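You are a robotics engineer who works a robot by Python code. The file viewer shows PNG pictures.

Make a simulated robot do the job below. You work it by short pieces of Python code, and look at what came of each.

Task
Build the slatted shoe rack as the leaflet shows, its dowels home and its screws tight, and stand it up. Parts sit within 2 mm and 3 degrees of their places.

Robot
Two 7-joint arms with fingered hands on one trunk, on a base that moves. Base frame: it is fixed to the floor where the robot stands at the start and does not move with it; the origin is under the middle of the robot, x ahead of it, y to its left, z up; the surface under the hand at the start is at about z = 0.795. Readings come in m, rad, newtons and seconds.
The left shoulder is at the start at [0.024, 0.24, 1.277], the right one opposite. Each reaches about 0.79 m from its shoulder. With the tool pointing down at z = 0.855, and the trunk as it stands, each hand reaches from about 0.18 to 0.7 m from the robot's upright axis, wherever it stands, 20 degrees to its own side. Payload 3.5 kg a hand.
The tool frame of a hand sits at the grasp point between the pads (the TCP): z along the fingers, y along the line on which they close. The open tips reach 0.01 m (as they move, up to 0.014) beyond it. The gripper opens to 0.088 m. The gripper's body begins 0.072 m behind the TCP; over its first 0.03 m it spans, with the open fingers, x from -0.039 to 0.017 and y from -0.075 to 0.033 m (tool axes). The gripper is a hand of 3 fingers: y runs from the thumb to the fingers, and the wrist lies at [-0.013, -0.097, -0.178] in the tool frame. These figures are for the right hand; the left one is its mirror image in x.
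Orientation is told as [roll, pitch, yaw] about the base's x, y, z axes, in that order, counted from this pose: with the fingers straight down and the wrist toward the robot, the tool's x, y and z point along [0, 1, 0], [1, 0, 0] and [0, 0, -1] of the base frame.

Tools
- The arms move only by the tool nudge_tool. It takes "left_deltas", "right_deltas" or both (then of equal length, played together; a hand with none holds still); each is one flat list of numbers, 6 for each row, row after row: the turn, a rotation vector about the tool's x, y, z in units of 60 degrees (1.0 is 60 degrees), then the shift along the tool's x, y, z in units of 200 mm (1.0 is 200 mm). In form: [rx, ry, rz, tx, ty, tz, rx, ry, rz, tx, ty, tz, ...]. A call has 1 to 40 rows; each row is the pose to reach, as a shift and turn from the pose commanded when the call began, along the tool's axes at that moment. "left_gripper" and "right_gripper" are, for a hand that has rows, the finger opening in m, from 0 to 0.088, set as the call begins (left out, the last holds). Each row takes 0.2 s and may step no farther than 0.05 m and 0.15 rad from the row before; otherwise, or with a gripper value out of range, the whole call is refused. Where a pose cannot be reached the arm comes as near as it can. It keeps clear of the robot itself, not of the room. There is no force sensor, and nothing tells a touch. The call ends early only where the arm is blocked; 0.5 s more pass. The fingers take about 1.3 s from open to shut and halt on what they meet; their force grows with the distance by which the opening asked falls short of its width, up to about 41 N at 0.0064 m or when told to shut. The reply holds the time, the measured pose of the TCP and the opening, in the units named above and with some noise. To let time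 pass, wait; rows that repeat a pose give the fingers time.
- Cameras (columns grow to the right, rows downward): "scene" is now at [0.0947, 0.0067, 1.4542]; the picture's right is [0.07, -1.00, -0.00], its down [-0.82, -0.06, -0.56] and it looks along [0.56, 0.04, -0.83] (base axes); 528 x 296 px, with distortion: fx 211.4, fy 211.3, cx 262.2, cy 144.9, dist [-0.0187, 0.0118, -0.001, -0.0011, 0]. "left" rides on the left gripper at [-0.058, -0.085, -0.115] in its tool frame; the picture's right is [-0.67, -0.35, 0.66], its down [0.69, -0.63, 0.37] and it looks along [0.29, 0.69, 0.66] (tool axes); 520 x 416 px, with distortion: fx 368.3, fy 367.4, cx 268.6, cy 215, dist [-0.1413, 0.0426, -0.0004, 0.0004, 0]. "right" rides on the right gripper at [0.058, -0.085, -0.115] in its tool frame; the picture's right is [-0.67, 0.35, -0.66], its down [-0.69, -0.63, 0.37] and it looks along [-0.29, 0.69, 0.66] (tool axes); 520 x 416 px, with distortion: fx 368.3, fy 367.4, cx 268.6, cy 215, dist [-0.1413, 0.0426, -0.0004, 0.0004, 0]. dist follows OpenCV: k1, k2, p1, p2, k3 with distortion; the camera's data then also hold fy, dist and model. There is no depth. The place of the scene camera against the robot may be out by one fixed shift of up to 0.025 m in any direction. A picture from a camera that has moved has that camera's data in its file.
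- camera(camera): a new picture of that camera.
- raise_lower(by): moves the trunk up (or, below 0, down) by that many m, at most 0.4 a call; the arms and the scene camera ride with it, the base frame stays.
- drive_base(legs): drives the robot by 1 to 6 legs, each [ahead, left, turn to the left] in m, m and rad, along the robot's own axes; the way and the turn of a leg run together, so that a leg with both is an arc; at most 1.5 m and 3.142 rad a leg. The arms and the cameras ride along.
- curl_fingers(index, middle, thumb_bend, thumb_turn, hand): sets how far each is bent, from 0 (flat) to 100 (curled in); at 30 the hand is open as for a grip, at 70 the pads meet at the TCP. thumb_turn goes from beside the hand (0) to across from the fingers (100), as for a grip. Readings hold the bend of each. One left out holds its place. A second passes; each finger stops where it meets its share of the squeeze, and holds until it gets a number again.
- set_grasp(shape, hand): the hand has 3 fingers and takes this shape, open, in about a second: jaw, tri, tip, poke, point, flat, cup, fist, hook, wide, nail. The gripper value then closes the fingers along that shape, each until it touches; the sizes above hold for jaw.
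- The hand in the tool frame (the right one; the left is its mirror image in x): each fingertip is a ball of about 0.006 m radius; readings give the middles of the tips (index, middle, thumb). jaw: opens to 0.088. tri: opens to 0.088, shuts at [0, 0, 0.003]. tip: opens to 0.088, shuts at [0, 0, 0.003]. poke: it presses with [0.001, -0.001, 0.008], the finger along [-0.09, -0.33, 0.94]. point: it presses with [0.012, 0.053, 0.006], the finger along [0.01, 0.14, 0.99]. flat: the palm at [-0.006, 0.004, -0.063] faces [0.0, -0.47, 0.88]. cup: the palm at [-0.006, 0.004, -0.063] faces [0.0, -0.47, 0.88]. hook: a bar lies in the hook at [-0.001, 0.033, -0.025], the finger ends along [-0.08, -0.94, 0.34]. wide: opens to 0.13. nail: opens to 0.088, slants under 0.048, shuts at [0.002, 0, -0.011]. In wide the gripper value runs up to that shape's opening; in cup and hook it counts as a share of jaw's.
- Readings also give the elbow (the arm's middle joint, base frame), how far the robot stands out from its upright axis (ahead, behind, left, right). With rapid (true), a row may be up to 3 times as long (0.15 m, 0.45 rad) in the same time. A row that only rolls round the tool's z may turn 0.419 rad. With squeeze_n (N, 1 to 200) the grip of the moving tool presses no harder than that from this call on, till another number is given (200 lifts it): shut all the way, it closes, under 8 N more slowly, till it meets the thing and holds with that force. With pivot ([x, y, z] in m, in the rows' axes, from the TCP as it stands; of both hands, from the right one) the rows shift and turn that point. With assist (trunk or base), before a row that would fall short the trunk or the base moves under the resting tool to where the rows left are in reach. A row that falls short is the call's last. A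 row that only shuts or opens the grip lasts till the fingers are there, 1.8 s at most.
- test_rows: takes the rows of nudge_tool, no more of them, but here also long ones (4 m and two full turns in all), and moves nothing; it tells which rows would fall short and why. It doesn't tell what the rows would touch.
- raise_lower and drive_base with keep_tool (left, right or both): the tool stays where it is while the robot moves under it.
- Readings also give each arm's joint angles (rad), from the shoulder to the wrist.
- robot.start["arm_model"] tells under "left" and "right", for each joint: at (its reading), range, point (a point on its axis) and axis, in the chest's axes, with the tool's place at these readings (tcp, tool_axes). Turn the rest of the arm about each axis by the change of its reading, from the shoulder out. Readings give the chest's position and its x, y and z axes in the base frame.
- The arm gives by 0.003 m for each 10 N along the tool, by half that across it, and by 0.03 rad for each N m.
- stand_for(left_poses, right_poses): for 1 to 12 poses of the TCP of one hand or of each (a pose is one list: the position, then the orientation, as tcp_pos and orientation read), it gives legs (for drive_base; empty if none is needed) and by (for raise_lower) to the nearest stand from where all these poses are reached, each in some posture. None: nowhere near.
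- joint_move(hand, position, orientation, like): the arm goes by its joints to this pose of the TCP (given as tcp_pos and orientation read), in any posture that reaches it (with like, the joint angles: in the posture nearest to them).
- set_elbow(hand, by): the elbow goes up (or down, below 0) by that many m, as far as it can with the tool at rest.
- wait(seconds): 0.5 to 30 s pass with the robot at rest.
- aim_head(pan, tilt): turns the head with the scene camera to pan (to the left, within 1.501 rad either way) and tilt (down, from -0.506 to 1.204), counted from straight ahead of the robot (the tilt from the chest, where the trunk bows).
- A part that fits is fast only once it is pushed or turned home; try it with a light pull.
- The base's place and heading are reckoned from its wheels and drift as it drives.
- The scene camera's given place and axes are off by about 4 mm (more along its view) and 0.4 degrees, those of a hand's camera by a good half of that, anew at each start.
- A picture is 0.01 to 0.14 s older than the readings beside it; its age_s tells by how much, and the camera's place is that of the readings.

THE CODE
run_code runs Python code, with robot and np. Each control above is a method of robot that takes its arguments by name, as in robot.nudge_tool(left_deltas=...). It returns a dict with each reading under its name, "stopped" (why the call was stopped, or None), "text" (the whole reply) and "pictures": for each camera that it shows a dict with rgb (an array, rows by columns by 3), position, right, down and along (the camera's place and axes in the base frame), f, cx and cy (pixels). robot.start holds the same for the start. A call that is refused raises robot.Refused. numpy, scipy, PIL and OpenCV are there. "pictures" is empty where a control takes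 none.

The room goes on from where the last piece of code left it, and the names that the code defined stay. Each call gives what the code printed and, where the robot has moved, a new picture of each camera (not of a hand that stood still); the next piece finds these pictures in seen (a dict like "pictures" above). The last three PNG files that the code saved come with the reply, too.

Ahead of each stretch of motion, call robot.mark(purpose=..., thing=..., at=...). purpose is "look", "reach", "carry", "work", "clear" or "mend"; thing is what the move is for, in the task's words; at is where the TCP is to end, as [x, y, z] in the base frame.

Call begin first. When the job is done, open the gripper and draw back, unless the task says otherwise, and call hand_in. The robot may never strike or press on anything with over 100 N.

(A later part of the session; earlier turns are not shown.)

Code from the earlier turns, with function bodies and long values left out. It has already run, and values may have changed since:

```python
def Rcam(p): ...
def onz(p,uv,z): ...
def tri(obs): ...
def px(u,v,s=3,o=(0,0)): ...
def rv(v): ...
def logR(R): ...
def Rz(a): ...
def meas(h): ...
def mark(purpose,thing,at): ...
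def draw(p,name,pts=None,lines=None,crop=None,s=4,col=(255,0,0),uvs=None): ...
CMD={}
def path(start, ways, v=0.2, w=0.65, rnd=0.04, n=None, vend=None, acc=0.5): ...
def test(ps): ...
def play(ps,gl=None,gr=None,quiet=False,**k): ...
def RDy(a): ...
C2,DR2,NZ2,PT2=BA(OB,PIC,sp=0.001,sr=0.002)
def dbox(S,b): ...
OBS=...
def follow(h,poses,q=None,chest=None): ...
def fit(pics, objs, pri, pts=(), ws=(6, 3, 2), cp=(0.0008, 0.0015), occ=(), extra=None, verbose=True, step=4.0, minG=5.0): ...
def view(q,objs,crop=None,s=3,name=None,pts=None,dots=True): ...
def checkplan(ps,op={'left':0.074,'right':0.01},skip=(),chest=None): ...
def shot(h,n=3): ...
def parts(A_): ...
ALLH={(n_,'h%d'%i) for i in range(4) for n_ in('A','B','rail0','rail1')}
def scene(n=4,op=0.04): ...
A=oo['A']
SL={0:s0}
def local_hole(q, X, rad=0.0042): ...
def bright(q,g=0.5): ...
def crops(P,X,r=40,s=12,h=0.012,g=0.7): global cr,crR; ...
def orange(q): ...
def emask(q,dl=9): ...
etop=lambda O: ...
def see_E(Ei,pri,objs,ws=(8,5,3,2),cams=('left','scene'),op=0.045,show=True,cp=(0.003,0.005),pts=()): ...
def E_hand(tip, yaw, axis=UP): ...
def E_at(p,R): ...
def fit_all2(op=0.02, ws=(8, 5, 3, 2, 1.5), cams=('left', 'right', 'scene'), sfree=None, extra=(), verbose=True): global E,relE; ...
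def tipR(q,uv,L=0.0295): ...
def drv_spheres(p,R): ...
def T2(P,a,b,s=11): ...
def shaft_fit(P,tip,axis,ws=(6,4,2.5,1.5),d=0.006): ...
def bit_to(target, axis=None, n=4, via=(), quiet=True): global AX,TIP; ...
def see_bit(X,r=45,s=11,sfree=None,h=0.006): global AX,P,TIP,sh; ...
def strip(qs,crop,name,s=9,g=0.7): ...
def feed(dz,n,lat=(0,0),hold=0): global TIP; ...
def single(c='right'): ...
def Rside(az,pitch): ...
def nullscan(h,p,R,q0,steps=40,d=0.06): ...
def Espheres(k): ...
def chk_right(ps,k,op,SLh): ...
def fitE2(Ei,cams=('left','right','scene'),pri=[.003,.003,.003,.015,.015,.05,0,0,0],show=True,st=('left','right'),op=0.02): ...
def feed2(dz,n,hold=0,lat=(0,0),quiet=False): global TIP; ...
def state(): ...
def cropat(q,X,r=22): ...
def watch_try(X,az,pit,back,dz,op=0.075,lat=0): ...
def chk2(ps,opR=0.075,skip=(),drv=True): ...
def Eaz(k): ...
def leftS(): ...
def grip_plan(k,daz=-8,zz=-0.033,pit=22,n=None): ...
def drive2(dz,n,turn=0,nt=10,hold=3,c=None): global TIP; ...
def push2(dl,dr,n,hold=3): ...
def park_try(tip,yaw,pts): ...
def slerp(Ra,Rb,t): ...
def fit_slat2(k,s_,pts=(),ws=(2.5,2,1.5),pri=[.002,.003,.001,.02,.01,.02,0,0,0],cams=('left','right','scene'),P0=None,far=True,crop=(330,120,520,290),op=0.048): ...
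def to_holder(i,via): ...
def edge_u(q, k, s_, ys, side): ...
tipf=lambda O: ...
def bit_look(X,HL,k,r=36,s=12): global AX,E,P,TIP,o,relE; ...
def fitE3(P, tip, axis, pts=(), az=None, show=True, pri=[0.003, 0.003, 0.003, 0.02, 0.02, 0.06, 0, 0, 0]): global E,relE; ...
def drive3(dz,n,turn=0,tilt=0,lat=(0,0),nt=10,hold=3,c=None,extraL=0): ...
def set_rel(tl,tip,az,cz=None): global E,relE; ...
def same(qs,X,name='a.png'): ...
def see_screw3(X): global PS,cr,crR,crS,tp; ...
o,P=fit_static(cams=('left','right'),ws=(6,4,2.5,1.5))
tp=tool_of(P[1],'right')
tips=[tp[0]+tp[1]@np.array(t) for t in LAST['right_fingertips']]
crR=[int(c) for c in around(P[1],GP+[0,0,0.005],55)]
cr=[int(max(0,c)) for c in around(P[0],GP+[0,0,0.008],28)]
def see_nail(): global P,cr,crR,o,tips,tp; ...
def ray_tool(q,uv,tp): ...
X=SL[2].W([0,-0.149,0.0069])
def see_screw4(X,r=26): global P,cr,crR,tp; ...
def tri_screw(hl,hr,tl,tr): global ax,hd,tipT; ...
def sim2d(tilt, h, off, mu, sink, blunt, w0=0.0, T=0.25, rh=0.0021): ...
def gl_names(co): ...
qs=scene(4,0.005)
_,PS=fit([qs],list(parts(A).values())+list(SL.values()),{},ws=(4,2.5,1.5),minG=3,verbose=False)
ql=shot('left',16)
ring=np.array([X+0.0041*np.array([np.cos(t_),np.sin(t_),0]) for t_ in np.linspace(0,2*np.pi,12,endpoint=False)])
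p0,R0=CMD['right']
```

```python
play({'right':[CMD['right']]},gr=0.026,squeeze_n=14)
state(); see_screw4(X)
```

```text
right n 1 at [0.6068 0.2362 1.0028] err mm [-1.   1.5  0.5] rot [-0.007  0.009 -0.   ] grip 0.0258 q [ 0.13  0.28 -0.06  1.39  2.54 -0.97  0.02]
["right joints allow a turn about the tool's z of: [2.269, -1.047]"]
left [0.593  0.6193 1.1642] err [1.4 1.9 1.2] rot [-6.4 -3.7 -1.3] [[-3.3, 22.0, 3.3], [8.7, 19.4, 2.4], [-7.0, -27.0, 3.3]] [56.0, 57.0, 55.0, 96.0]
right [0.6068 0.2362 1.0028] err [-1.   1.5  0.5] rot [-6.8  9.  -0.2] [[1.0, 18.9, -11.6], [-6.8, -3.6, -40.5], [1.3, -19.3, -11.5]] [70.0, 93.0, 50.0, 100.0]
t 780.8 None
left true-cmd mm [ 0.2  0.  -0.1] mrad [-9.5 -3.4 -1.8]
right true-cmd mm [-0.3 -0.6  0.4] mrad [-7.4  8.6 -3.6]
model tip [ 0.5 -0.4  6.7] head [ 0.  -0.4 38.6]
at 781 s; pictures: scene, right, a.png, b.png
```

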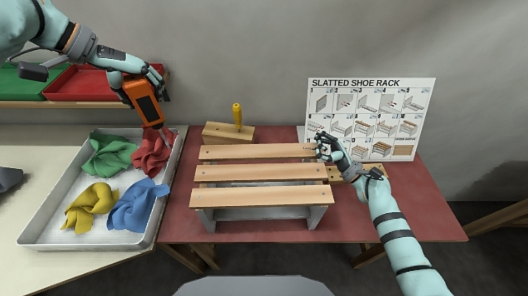

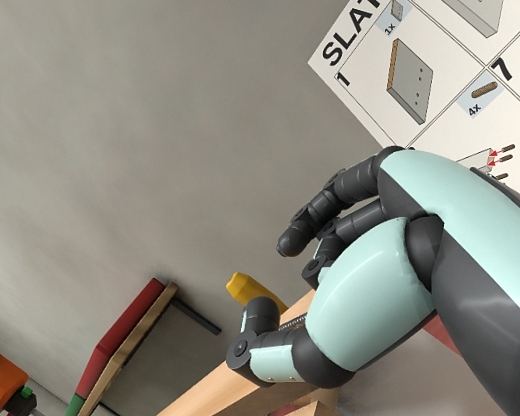

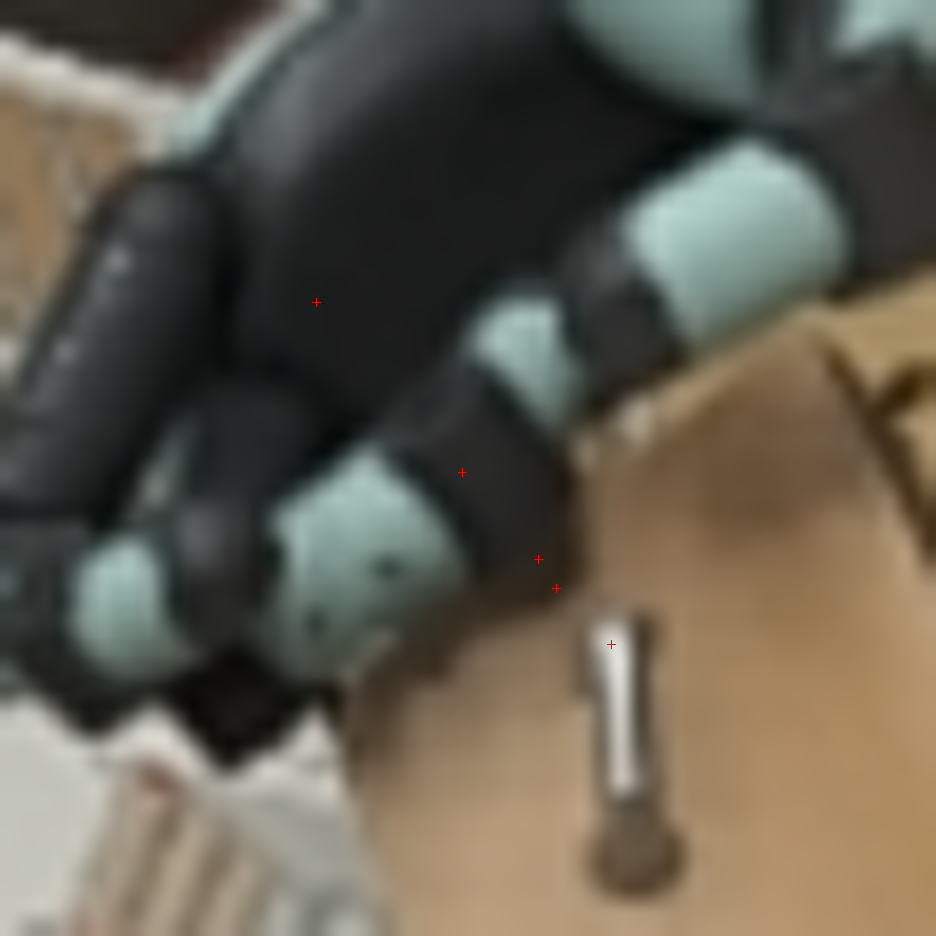

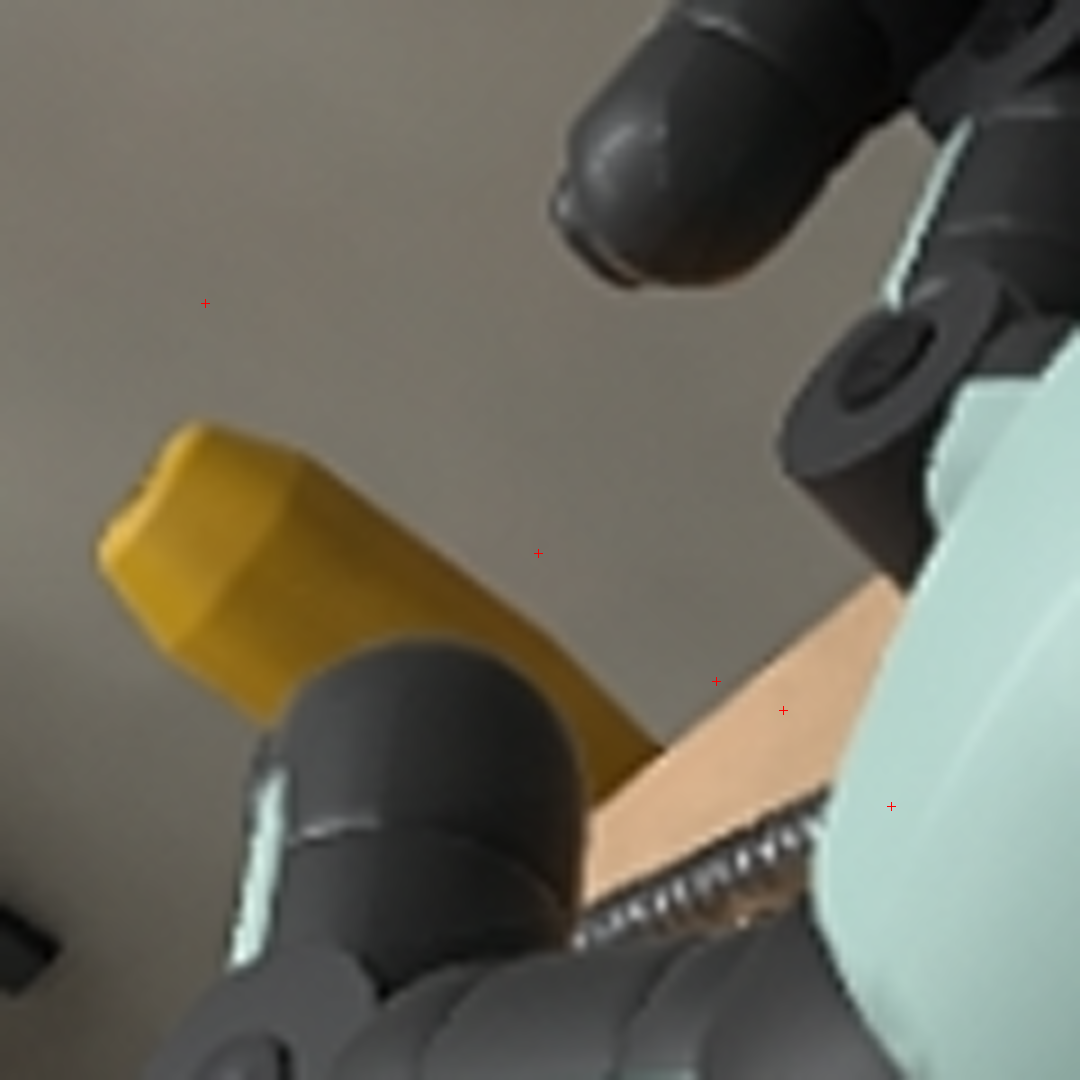

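```python
zs=0.9790
SH=np.ravel(onz(P[0],px(636,862,s=18,o=cr[:2]),zs+0.004)); ST=np.ravel(onz(P[0],px(618,612,s=18,o=cr[:2]),zs+0.0012))
print((SH-X)*1e3,(ST-X)*1e3,np.linalg.norm(SH-ST))
sd=(ST-SH)/np.linalg.norm(ST-SH); yaw=np.degrees(np.arctan2(-sd[1],-sd[0]))-90; print(yaw)
GP=SH+sd*0.0072; Rn=RDy(yaw); NP=np.array([0.0022,-0.0003,-0.011])
pg=np.array([GP[0],GP[1],zs+0.006])-Rn@NP
p0,R0=CMD['right']
pth=path(CMD['right'],[(p0+[0,-0.002,0.022],slerp(R0,Rn,0.1)),(pg+[0,0,0.04],slerp(R0,Rn,0.8)),(pg+[0,0,0.016],Rn)],v=0.14,w=0.65,rnd=0.04)
ps={'right':pth}; checkplan(ps,op={'left':0.04,'right':0.015})
MID=np.array([[-0.0085,0.018,-0.027,0.009],[-0.0075,-0.003,-0.028,0.008],[0.002,-0.03,-0.015,0.009],[0.004,0.025,-0.015,0.009],[0.002,0.014,-0.011,0.007],[0.002,-0.014,-0.011,0.007]])
print([int(dbox(np.c_[p+MID[:,:3]@R_.T,MID[:,3]],OBS['s2']).min()*1e3) for p,R_ in pth])
```

```text
[ 1.8862 31.2954  4.16  ] [-1.6909 -1.0091  1.36  ] 0.0326222612872275
-6.318650082531107
right ik err 0.0002 max dq [0.08 0.16 0.15 0.11 0.38 0.19 0.4 ] end [ 0.79  0.73 -0.89  1.96  1.05 -1.86  1.82] [(7, 's2'), (17, 's2'), (29, 's2'), (29, 's2'), (28, 's2'), (26, 's2'), (25, 's2'), (24, 's2'), (24, 's2'), (23, 's2'), (23, 's2'), (22, 's2'), (19, 's2'), (14, 's2'), (7, 's2'), (3, 's2'), (1, 's2')]
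every row is in reach
[4, 14, 26, 30, 32, 34, 37, 39, 40, 40, 40, 39, 35, 29, 21, 16, 15]
at 781 s; pictures: scene
```

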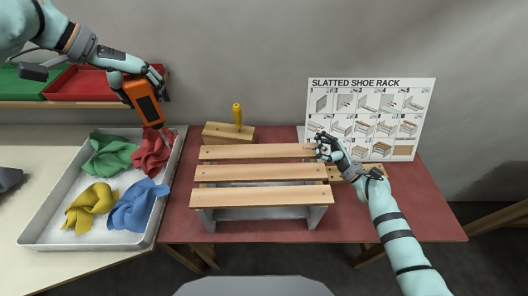

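```python
for dy in (0,15,30):
    Rm=Rz(np.radians(dy))@slerp(R0,Rn,0.45)
    pth=path(CMD['right'],[(p0+[0,-0.002,0.022],slerp(R0,Rm,0.2)),((p0+pg)/2+[0,0,0.035],Rm),(pg+[0,0,0.04],slerp(Rm,Rn,0.7)),(pg+[0,0,0.016],Rn)],v=0.14,w=0.65,rnd=0.05)
    Q_=follow('right',pth)[0]; print(dy,len(pth),np.abs(np.diff(Q_,axis=0)).max(0).round(2),Q_[:,5].round(1))
    if dy==15: ps={'right':pth}
checkplan(ps,op={'left':0.04,'right':0.015})
print([int(dbox(np.c_[p+MID[:,:3]@R_.T,MID[:,3]],OBS['s2']).min()*1e3) for p,R_ in ps['right']])
```

```text
0 17 [0.08 0.16 0.15 0.11 0.38 0.19 0.4 ] [-1.  -0.9 -0.7 -0.6 -0.5 -0.4 -0.4 -0.6 -0.8 -0.9 -1.1 -1.3 -1.5 -1.6 -1.7 -1.8 -1.9]
15 18 [0.06 0.09 0.08 0.07 0.2  0.17 0.22] [-1.  -0.9 -0.9 -0.8 -0.8 -0.8 -0.7 -0.7 -0.7 -0.8 -0.9 -1.  -1.2 -1.4 -1.5 -1.7 -1.8 -1.8]
30 19 [0.06 0.09 0.07 0.09 0.2  0.17 0.22] [-1.  -1.  -1.  -1.  -1.  -1.  -1.1 -1.1 -1.1 -1.  -1.  -1.  -1.1 -1.2 -1.4 -1.5 -1.7 -1.8 -1.8]
right ik err 0.0002 max dq [0.06 0.09 0.08 0.07 0.2  0.17 0.22] end [ 0.85  0.78 -0.97  1.96  1.06 -1.82  1.87] [(7, 's2'), (18, 's2'), (29, 's2'), (30, 's2'), (30, 's2'), (29, 's2'), (29, 's2'), (28, 's2'), (27, 's2'), (26, 's2'), (25, 's2'), (24, 's2'), (23, 's2'), (20, 's2'), (15, 's2'), (7, 's2'), (3, 's2'), (1, 's2')]
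every row is in reach
[4, 15, 26, 30, 33, 36, 39, 42, 43, 43, 42, 41, 40, 37, 30, 22, 16, 15]
at 781 s; pictures: scene
```

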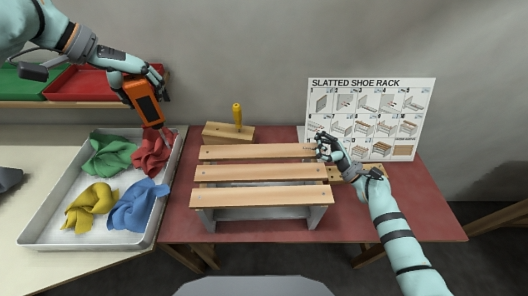

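```python
mark('mend','dropped screw',pg)
play(ps,gr=0.015,squeeze_n=5)
state(); c0=see_nail()
```

```text
right n 18 at [0.6051 0.2521 0.9918] err mm [-1.1  1.9  1.8] rot [-0.003  0.005 -0.005] grip 0.0153 q [ 0.83  0.75 -0.93  1.97  1.08 -1.87  1.87]
["right joints allow a turn about the tool's z of: [0.698, -5.411]"]
left [0.5929 0.6194 1.1643] err [1.1 2.  1.3] rot [-6.4 -3.7 -1.3] [[-3.3, 22.0, 3.3], [8.7, 19.4, 2.4], [-7.0, -27.0, 3.3]] [56.0, 57.0, 55.0, 96.0]
right [0.6051 0.2521 0.9918] err [-1.1  1.9  1.8] rot [-3.4  5.4 -5. ] [[1.7, 14.4, -10.9], [-6.9, -3.2, -39.8], [1.6, -14.0, -10.0]] [72.0, 93.0, 50.0, 100.0]
t 784.9 None
left true-cmd mm [-0.   0.2 -0. ] mrad [-9.5 -3.5 -1.6]
right true-cmd mm [-0.8 -0.1  0.2] mrad [-4.1  6.1 -4.8]
mid-GP [-0.3 -0.7 18.2] tips over slat [np.float64(22.0), np.float64(51.0), np.float64(21.2)]
at 785 s; pictures: scene, right, b.png, a.png
```

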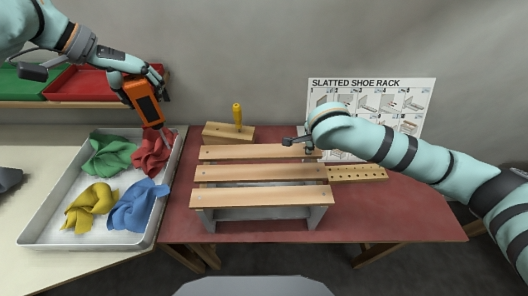

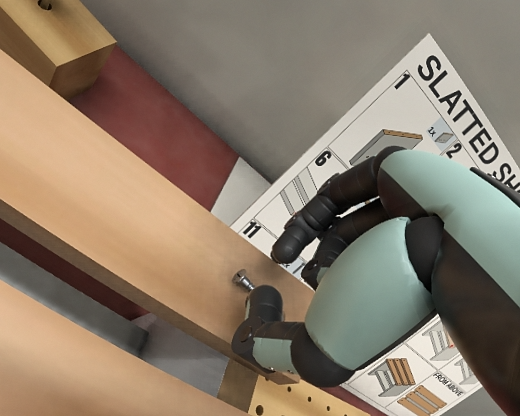

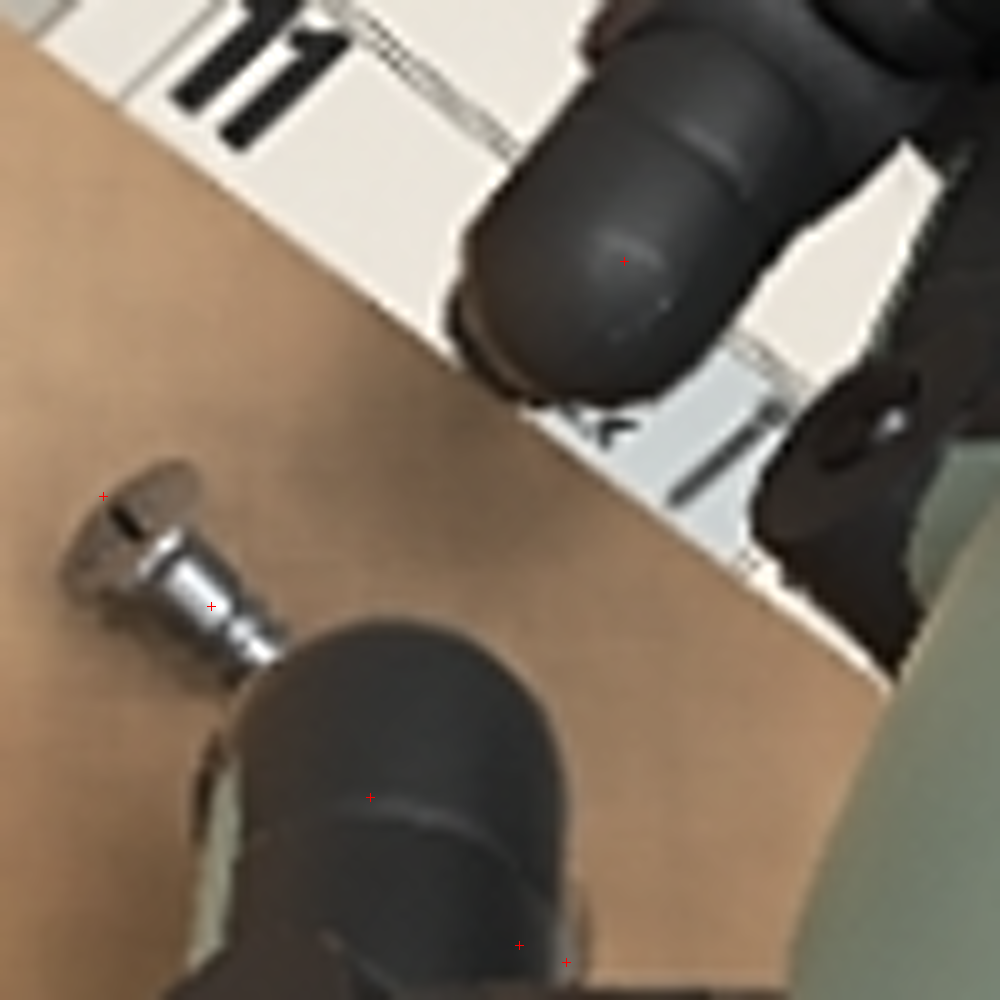

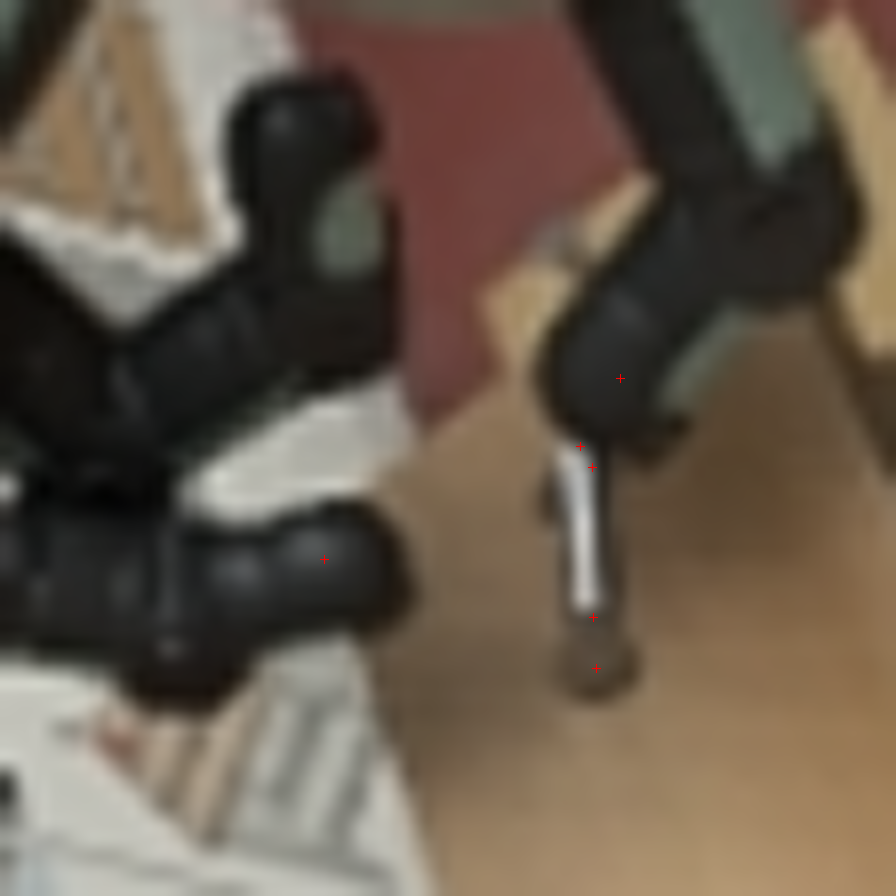

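```python
h1=np.ravel(onz(P[1],px(128,528,s=10,o=crR[:2]),zs+0.004)); m1=np.ravel(onz(P[1],px(265,668,s=10,o=crR[:2]),zs+0.0031))
print((h1-SH)*1e3,(m1-h1)*1e3,tri([(P[0],px(598,665,s=16,o=cr[:2])),(P[1],px(128,528,s=10,o=crR[:2]))]),SH)
ST=ST+(h1-SH); SH=h1; GP=SH+sd*0.0068
mid=(tips[0]+tips[2])/2
tgt=np.array([GP[0],GP[1],zs+0.0075]); p0,R0=CMD['right']; pg=p0+(tgt-mid); print((tgt-mid)*1e3)
play({'right':path(CMD['right'],[(pg+[0,0,0.005],R0),(pg,R0)],v=0.03,rnd=0.003)})
state(); c0=see_nail()
```

```text
[-0.517  -1.6354  0.    ] [-1.0001 -9.2017 -0.9   ] (array([0.6072, 0.2572, 0.9816]), [0.0, 0.0]) [0.6069 0.2596 0.983 ]
[ -0.1889  -0.5669 -14.093 ]
right n 5 at [0.6055 0.251  0.9755] err mm [ 0.3  1.5 -0.6] rot [-0.003  0.006 -0.004] grip 0.0153 q [ 0.8   0.75 -0.94  1.95  1.02 -1.83  1.85]
["right joints allow a turn about the tool's z of: [0.698, -5.236]"]
left [0.593  0.6193 1.1643] err [1.2 1.7 1.4] rot [-6.4 -3.7 -1.3] [[-4.0, 21.9, 4.3], [8.7, 19.4, 2.4], [-7.0, -27.0, 3.3]] [55.0, 57.0, 55.0, 96.0]
right [0.6055 0.251  0.9755] err [ 0.3  1.5 -0.6] rot [-3.3  6.4 -4. ] [[1.7, 14.4, -10.9], [-6.9, -3.2, -39.8], [1.6, -14.0, -10.0]] [72.0, 93.0, 50.0, 100.0]
t 786.4 None
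left true-cmd mm [ 0.  -0.1  0. ] mrad [-9.5 -3.3 -1.6]
right true-cmd mm [-0.4  0.1 -0.5] mrad [-3.9  6.4 -5.6]
mid-GP [-0.4  0.1  3.6] tips over slat [np.float64(7.4), np.float64(36.5), np.float64(6.7)]
at 786 s; pictures: scene, right, b.png, a.png
```

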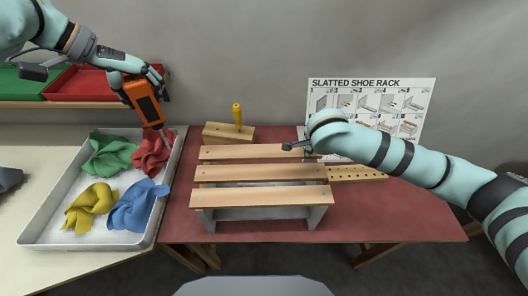

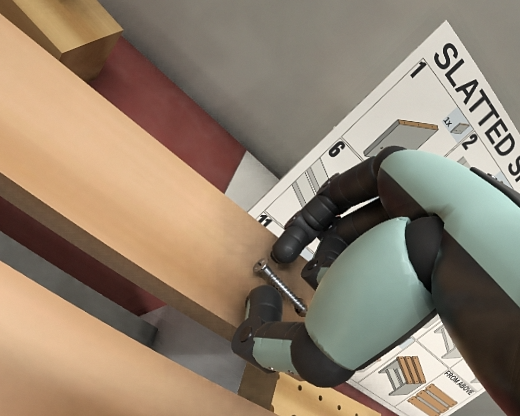

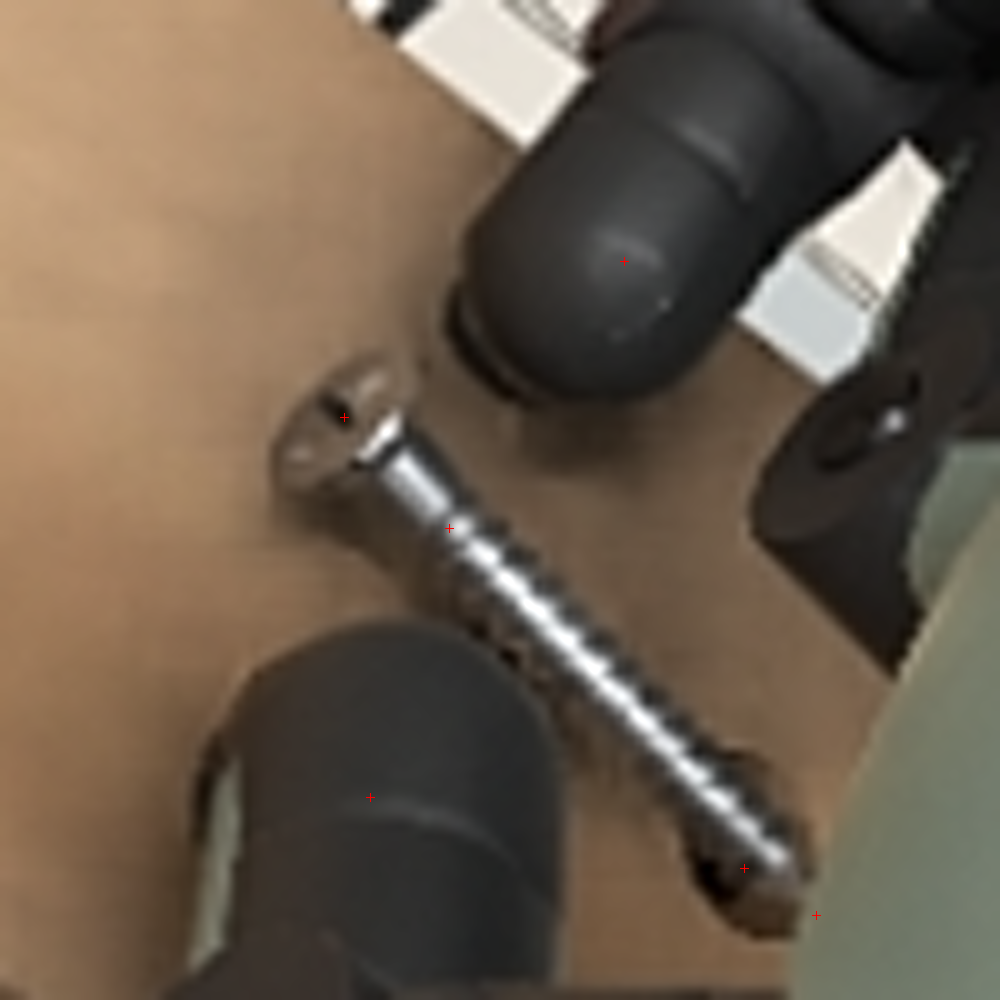

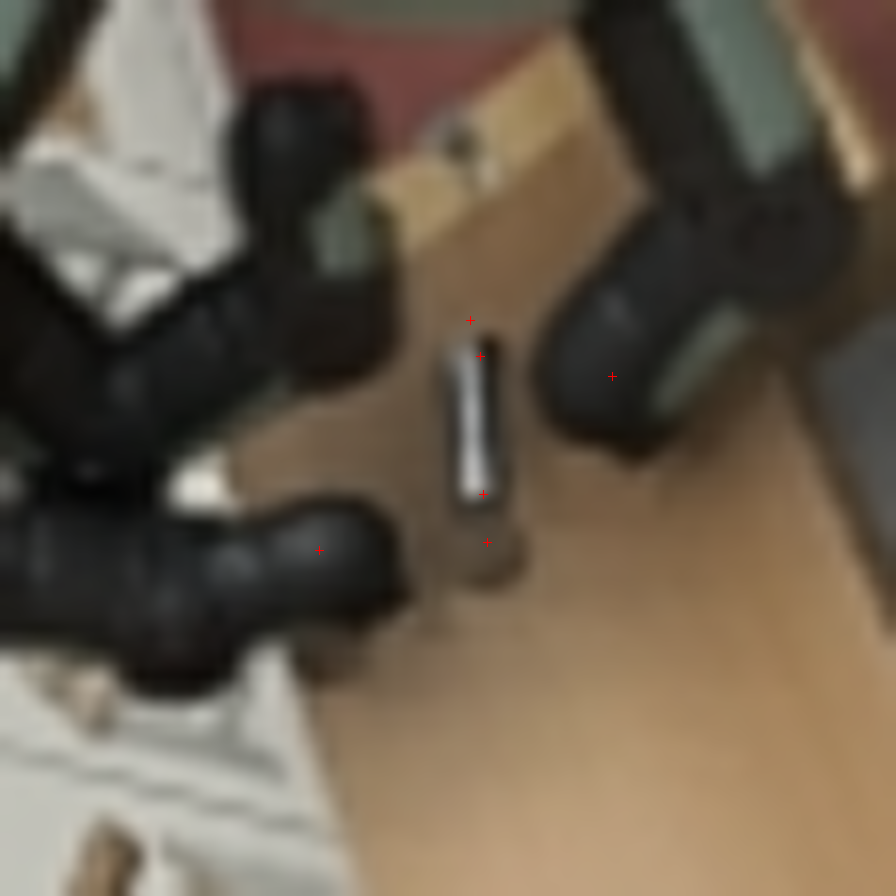

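```python
p0,R0=CMD['right']
play({'right':[(p0+[0.0003,0,-0.002],R0)]})
play({'right':[CMD['right']]},gr=0.0,squeeze_n=5)
state(); c0=see_nail()
```

```text
right n 1 at [0.6058 0.251  0.9744] err mm [0.8 1.4 0.8] rot [-0.003  0.006 -0.004] grip 0.0154 q [ 0.8   0.74 -0.95  1.95  1.02 -1.82  1.85]
["right joints allow a turn about the tool's z of: [0.698, -5.236]"]
right n 1 at [0.6058 0.2509 0.9743] err mm [0.8 1.3 0.7] rot [-0.003  0.006 -0.004] grip 0.0 q [ 0.8   0.74 -0.95  1.95  1.02 -1.82  1.85]
["right joints allow a turn about the tool's z of: [0.698, -5.236]"]
left [0.5931 0.6193 1.1642] err [1.3 1.9 1.3] rot [-6.4 -3.7 -1.3] [[-4.3, 23.0, 3.9], [8.7, 19.4, 2.4], [-7.0, -27.0, 3.3]] [55.0, 57.0, 55.0, 96.0]
right [0.6058 0.2509 0.9743] err [0.8 1.3 0.7] rot [-3.3  6.4 -4. ] [[3.9, 4.4, -10.8], [-6.5, -2.3, -43.3], [1.3, -8.2, -11.3]] [76.0, 96.0, 52.0, 100.0]
t 788.7 None
left true-cmd mm [0.1 0.  0. ] mrad [-9.5 -3.1 -1.5]
right true-cmd mm [ 0.2 -0.3  0.6] mrad [-3.6  6.8 -5.2]
mid-GP [-1.9  1.   2.8] tips over slat [np.float64(6.0), np.float64(38.6), np.float64(6.6)]
at 789 s; pictures: scene, right, b.png, a.png
```

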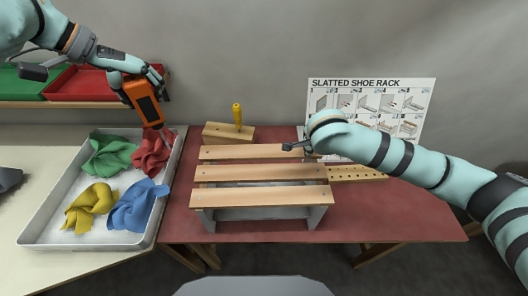

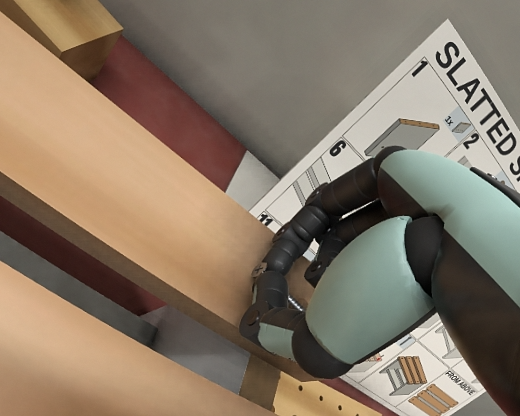

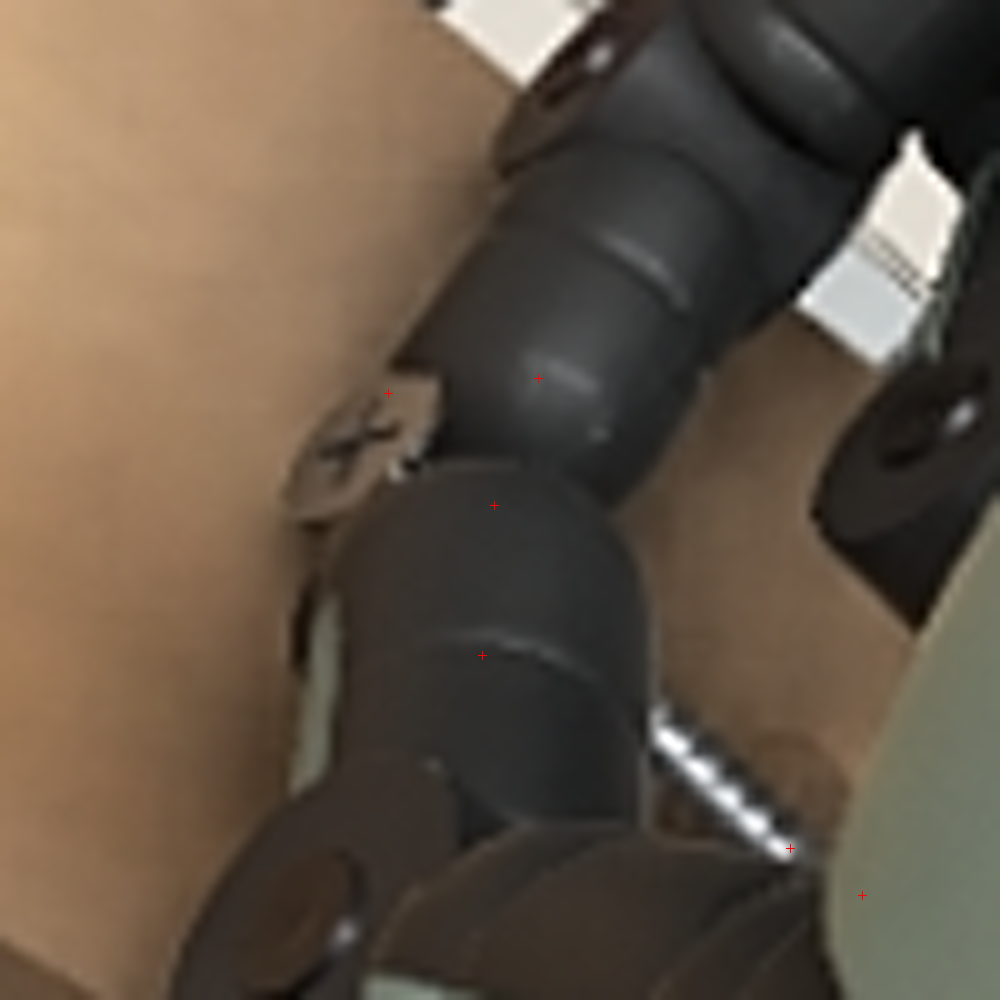

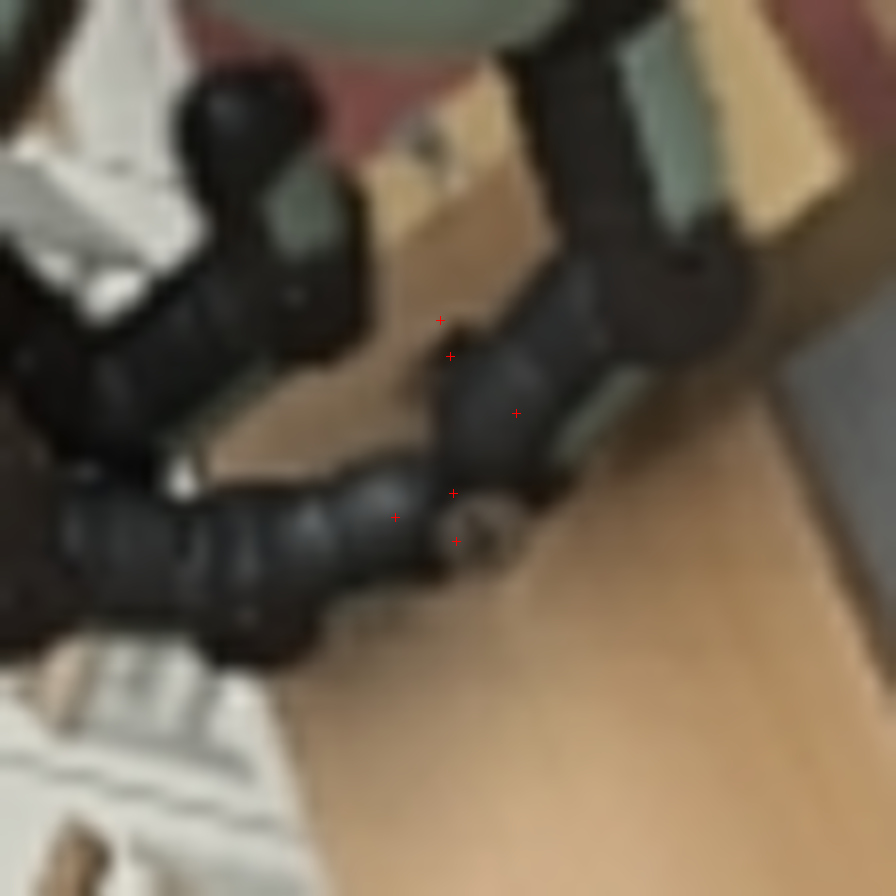

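```python
p0,R0=CMD['right']
play({'right':[(p0+[0,0,z],R0) for z in (0.006,0.014)]})
state(); c0=see_nail()
Pk=P
o,Pq=fit_slat2(2,SL[2].copy(),pri=[.002,.003,.0002,.001,.003,.02,0,0,0],far=False,crop=(320,120,520,290),op=0.01)
draw(Pk[0],'a.png',crop=cr,s=16); draw(Pk[1],'c.png',crop=crR,s=10)
```

```text
right n 2 at [0.606  0.2493 0.989 ] err mm [ 0.8 -0.   0.8] rot [-0.004  0.004 -0.004] grip 0.0 q [ 0.82  0.75 -0.93  1.97  1.07 -1.86  1.86]
["right joints allow a turn about the tool's z of: [0.698, -5.411]"]
left [0.593  0.6194 1.1642] err [1.  2.  1.2] rot [-6.4 -3.7 -1.3] [[-4.3, 23.0, 3.9], [8.7, 19.4, 2.4], [-7.0, -27.0, 3.3]] [55.0, 57.0, 55.0, 96.0]
right [0.606  0.2493 0.989 ] err [ 0.8 -0.   0.8] rot [-3.5  4.4 -4. ] [[4.3, 4.0, -9.4], [-7.3, -2.2, -48.5], [1.3, -8.2, -11.3]] [76.0, 100.0, 51.0, 100.0]
t 789.5 None
left true-cmd mm [-0.2  0.1  0. ] mrad [-9.5 -3.7 -1.6]
right true-cmd mm [ 0.8 -0.1 -0. ] mrad [-3.2  6.1 -4.4]
mid-GP [-1.4  1.2 16.1] tips over slat [np.float64(18.6), np.float64(57.7), np.float64(20.5)]
left hole [ 0.38 -0.69  0.09] right hole [ 1.17 -0.66 -0.01] rot [ 0.4 -2.4  2.6]
at 790 s; pictures: scene, right, b.png, a.png, c.png
```

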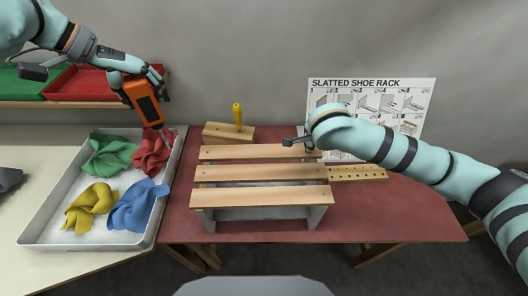

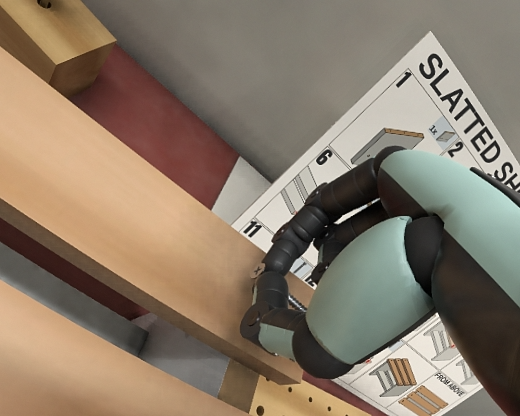

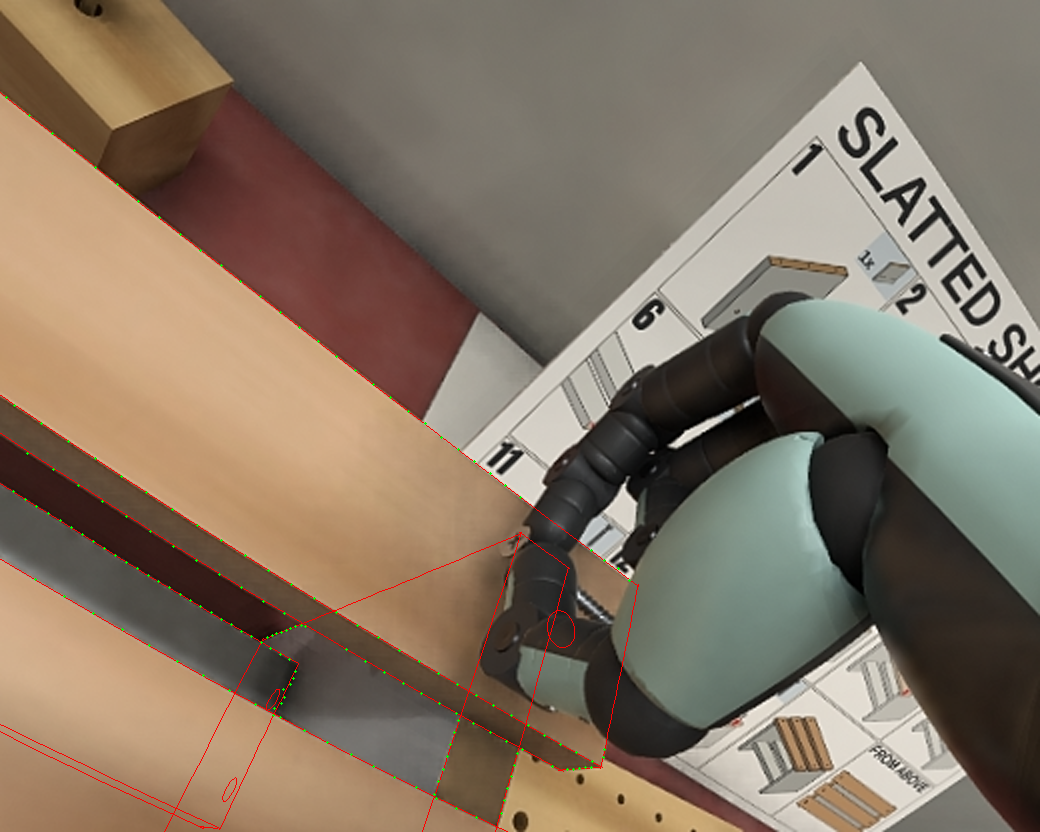

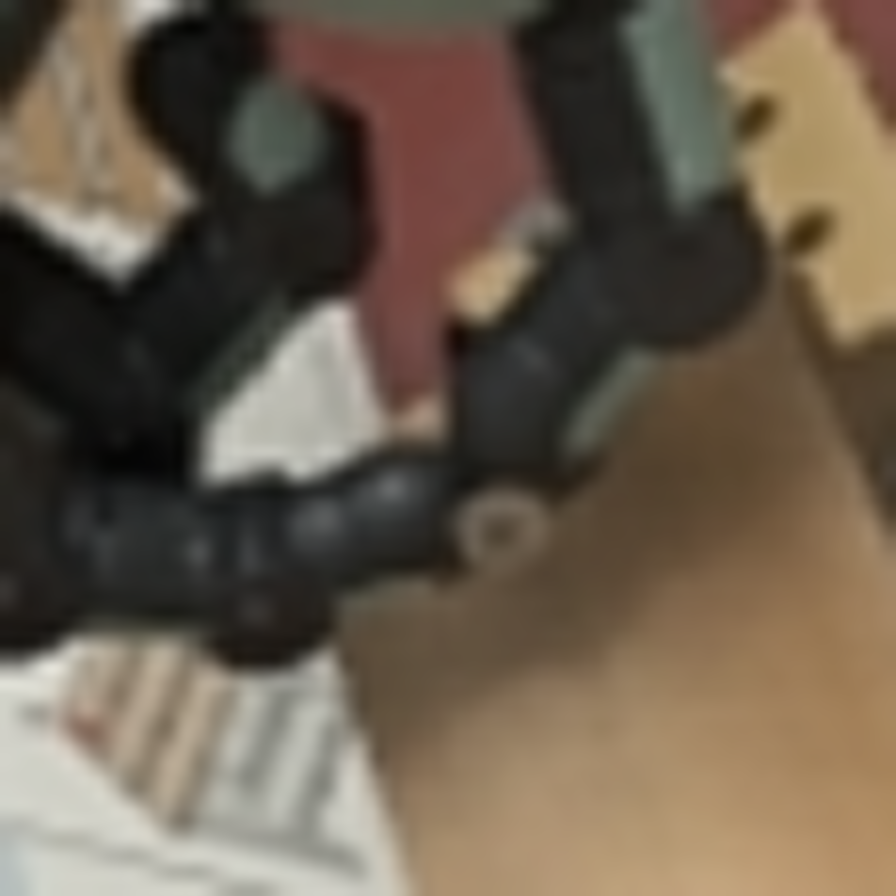

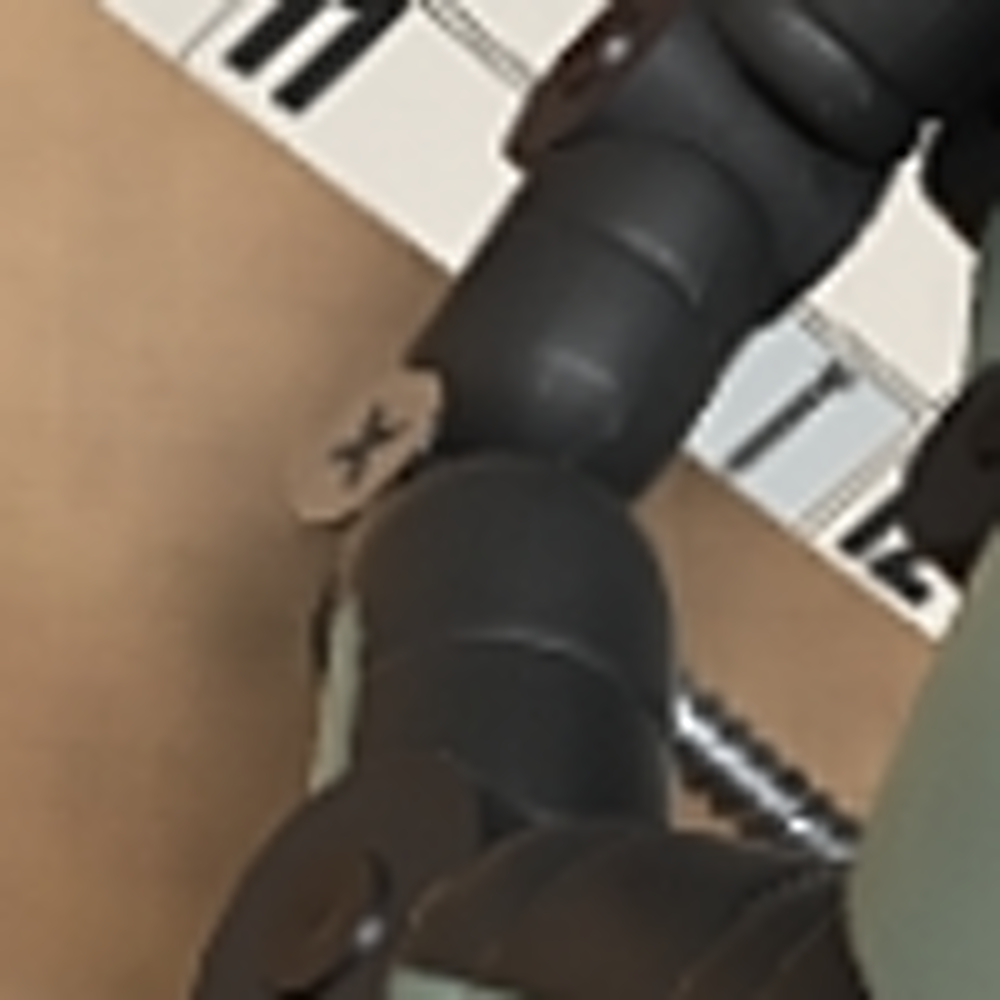

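```python
SL[2]=o['s2']; OBS['s2']=(SL[2].p.copy(),OBS['s1'][1],SL[2].R.copy()); X=SL[2].W([0,-0.149,0.0069]); print(X)
P=Pk
hW=tri([(P[0],px(497,531,s=16,o=cr[:2])),(P[1],px(366,444,s=10,o=crR[:2]))]); hd=(hW[0]-tp[0])@tp[1]; print(hW,hd*1e3)
o2,d2=ray_tool(P[1],px(835,852,s=10,o=crR[:2]),tp)
for z in (-0.012,-0.010,-0.008,-0.006,-0.004): print(((o2+d2*(z-o2[2])/d2[2])*1e3).round(1))
hd=np.array([0.0087,-0.0018,-0.0062]); axg=np.array([-0.975,-0.02,-0.22]); tipT=hd+0.0315*axg/np.linalg.norm(axg)
Rt=rv(np.array([np.radians(7),0,0]))@Rside(88,0)
pt=X+[0,0,0.010]-Rt@tipT
p0,R0=CMD['right']; Rm=Rz(np.radians(15))@slerp(R0,Rt,0.5)
pth=path(CMD['right'],[(p0+[0,-0.002,0.025],slerp(R0,Rm,0.25)),((p0+pt)/2+[0,0,0.028],Rm),(pt+[0,0,0.012],slerp(Rm,Rt,0.8)),(pt,Rt)],v=0.13,w=0.6,rnd=0.05)
ps={'right':pth}; checkplan(ps,op={'left':0.04,'right':0.002})
print([(int(((p+R_@tipT)[2]-zs)*1e3),int(dbox(np.c_[p+MID[:,:3]@R_.T,MID[:,3]],OBS['s2']).min()*1e3)) for p,R_ in pth], Rt@axg)
```

```text
[0.6045 0.2285 0.9788]
(array([0.6049, 0.2576, 0.9953]), [0.0001, 0.0001]) [ 8.1544 -2.0422 -7.0736]
[-16.2  -5.1 -12. ]
[-17.7  -3.5 -10. ]
[-19.3  -1.9  -8. ]
[-20.8  -0.2  -6. ]
[-22.3   1.4  -4. ]
right ik err 0.0001 max dq [0.06 0.08 0.06 0.05 0.14 0.16 0.16] end [ 0.16  0.45 -0.18  1.49  2.42 -0.84  0.15] [(2, 's2'), (8, 's2'), (18, 's2'), (23, 's2'), (25, 's2'), (27, 's2'), (29, 's2'), (31, 's2'), (32, 's2'), (32, 's2'), (32, 's2'), (31, 's2'), (30, 's2'), (30, 's2'), (29, 's2'), (23, 's2'), (17, 's2'), (15, 's2')]
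every row is in reach
[(24, 15), (30, 23), (38, 33), (42, 39), (42, 42), (42, 44), (41, 46), (41, 48), (39, 49), (37, 47), (35, 44), (32, 41), (29, 37), (26, 33), (23, 29), (16, 20), (11, 14), (9, 12)] [-0.0277 -0.0987 -0.9944]
at 790 s; pictures: scene
```

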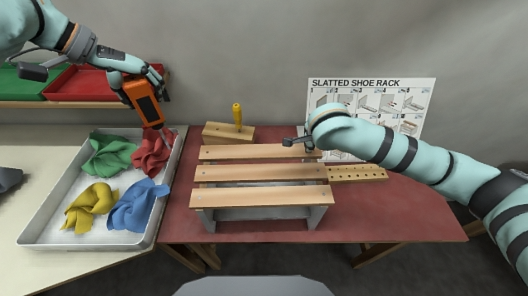

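```python
hd=np.array([0.0082,-0.002,-0.0068]); axg=np.array([-0.993,0,-0.12]); tipT=hd+0.0315*axg/np.linalg.norm(axg)
Rt=rv(np.array([np.radians(4),0,0]))@Rside(88,0); pt=X+[0,0,0.009]-Rt@tipT
Rm=Rz(np.radians(15))@slerp(R0,Rt,0.5)
ps={'right':path(CMD['right'],[(p0+[0,-0.002,0.025],slerp(R0,Rm,0.25)),((p0+pt)/2+[0,0,0.028],Rm),(pt+[0,0,0.012],slerp(Rm,Rt,0.8)),(pt,Rt)],v=0.13,w=0.6,rnd=0.05)}
print(test(ps).split('\n')[0])
mark('mend','dropped screw',pt)
play(ps); state(); see_screw4(X)
```

```text
every row is in reach
right n 17 at [0.6076 0.2387 1.0111] err mm [ 0.7  1.3 -0.5] rot [-0.003  0.005  0.002] grip 0.0 q [ 0.16  0.46 -0.18  1.54  2.33 -0.82  0.21]
["right joints allow a turn about the tool's z of: [2.269, -1.222]"]
left [0.593  0.6192 1.1643] err [1.3 1.7 1.3] rot [-5.5 -3.3 -1.3] [[-4.3, 23.0, 3.9], [8.7, 19.4, 2.4], [-7.0, -27.0, 3.3]] [55.0, 57.0, 55.0, 96.0]
right [0.6076 0.2387 1.0111] err [ 0.7  1.3 -0.5] rot [-3.4  4.7  1.5] [[4.5, 2.6, -11.6], [-6.9, -3.2, -44.9], [2.3, -6.6, -12.5]] [76.0, 98.0, 52.0, 100.0]
t 793.2 None
left true-cmd mm [ 0.2 -0.1 -0.3] mrad [-9.9 -2.7 -1.8]
right true-cmd mm [ 0.6  1.5 -2.7] mrad [4.  0.9 7.6]
model tip [0.6 1.6 6.3] head [ 0.7  3.1 37.7]
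at 793 s; pictures: scene, right, a.png, b.png
```

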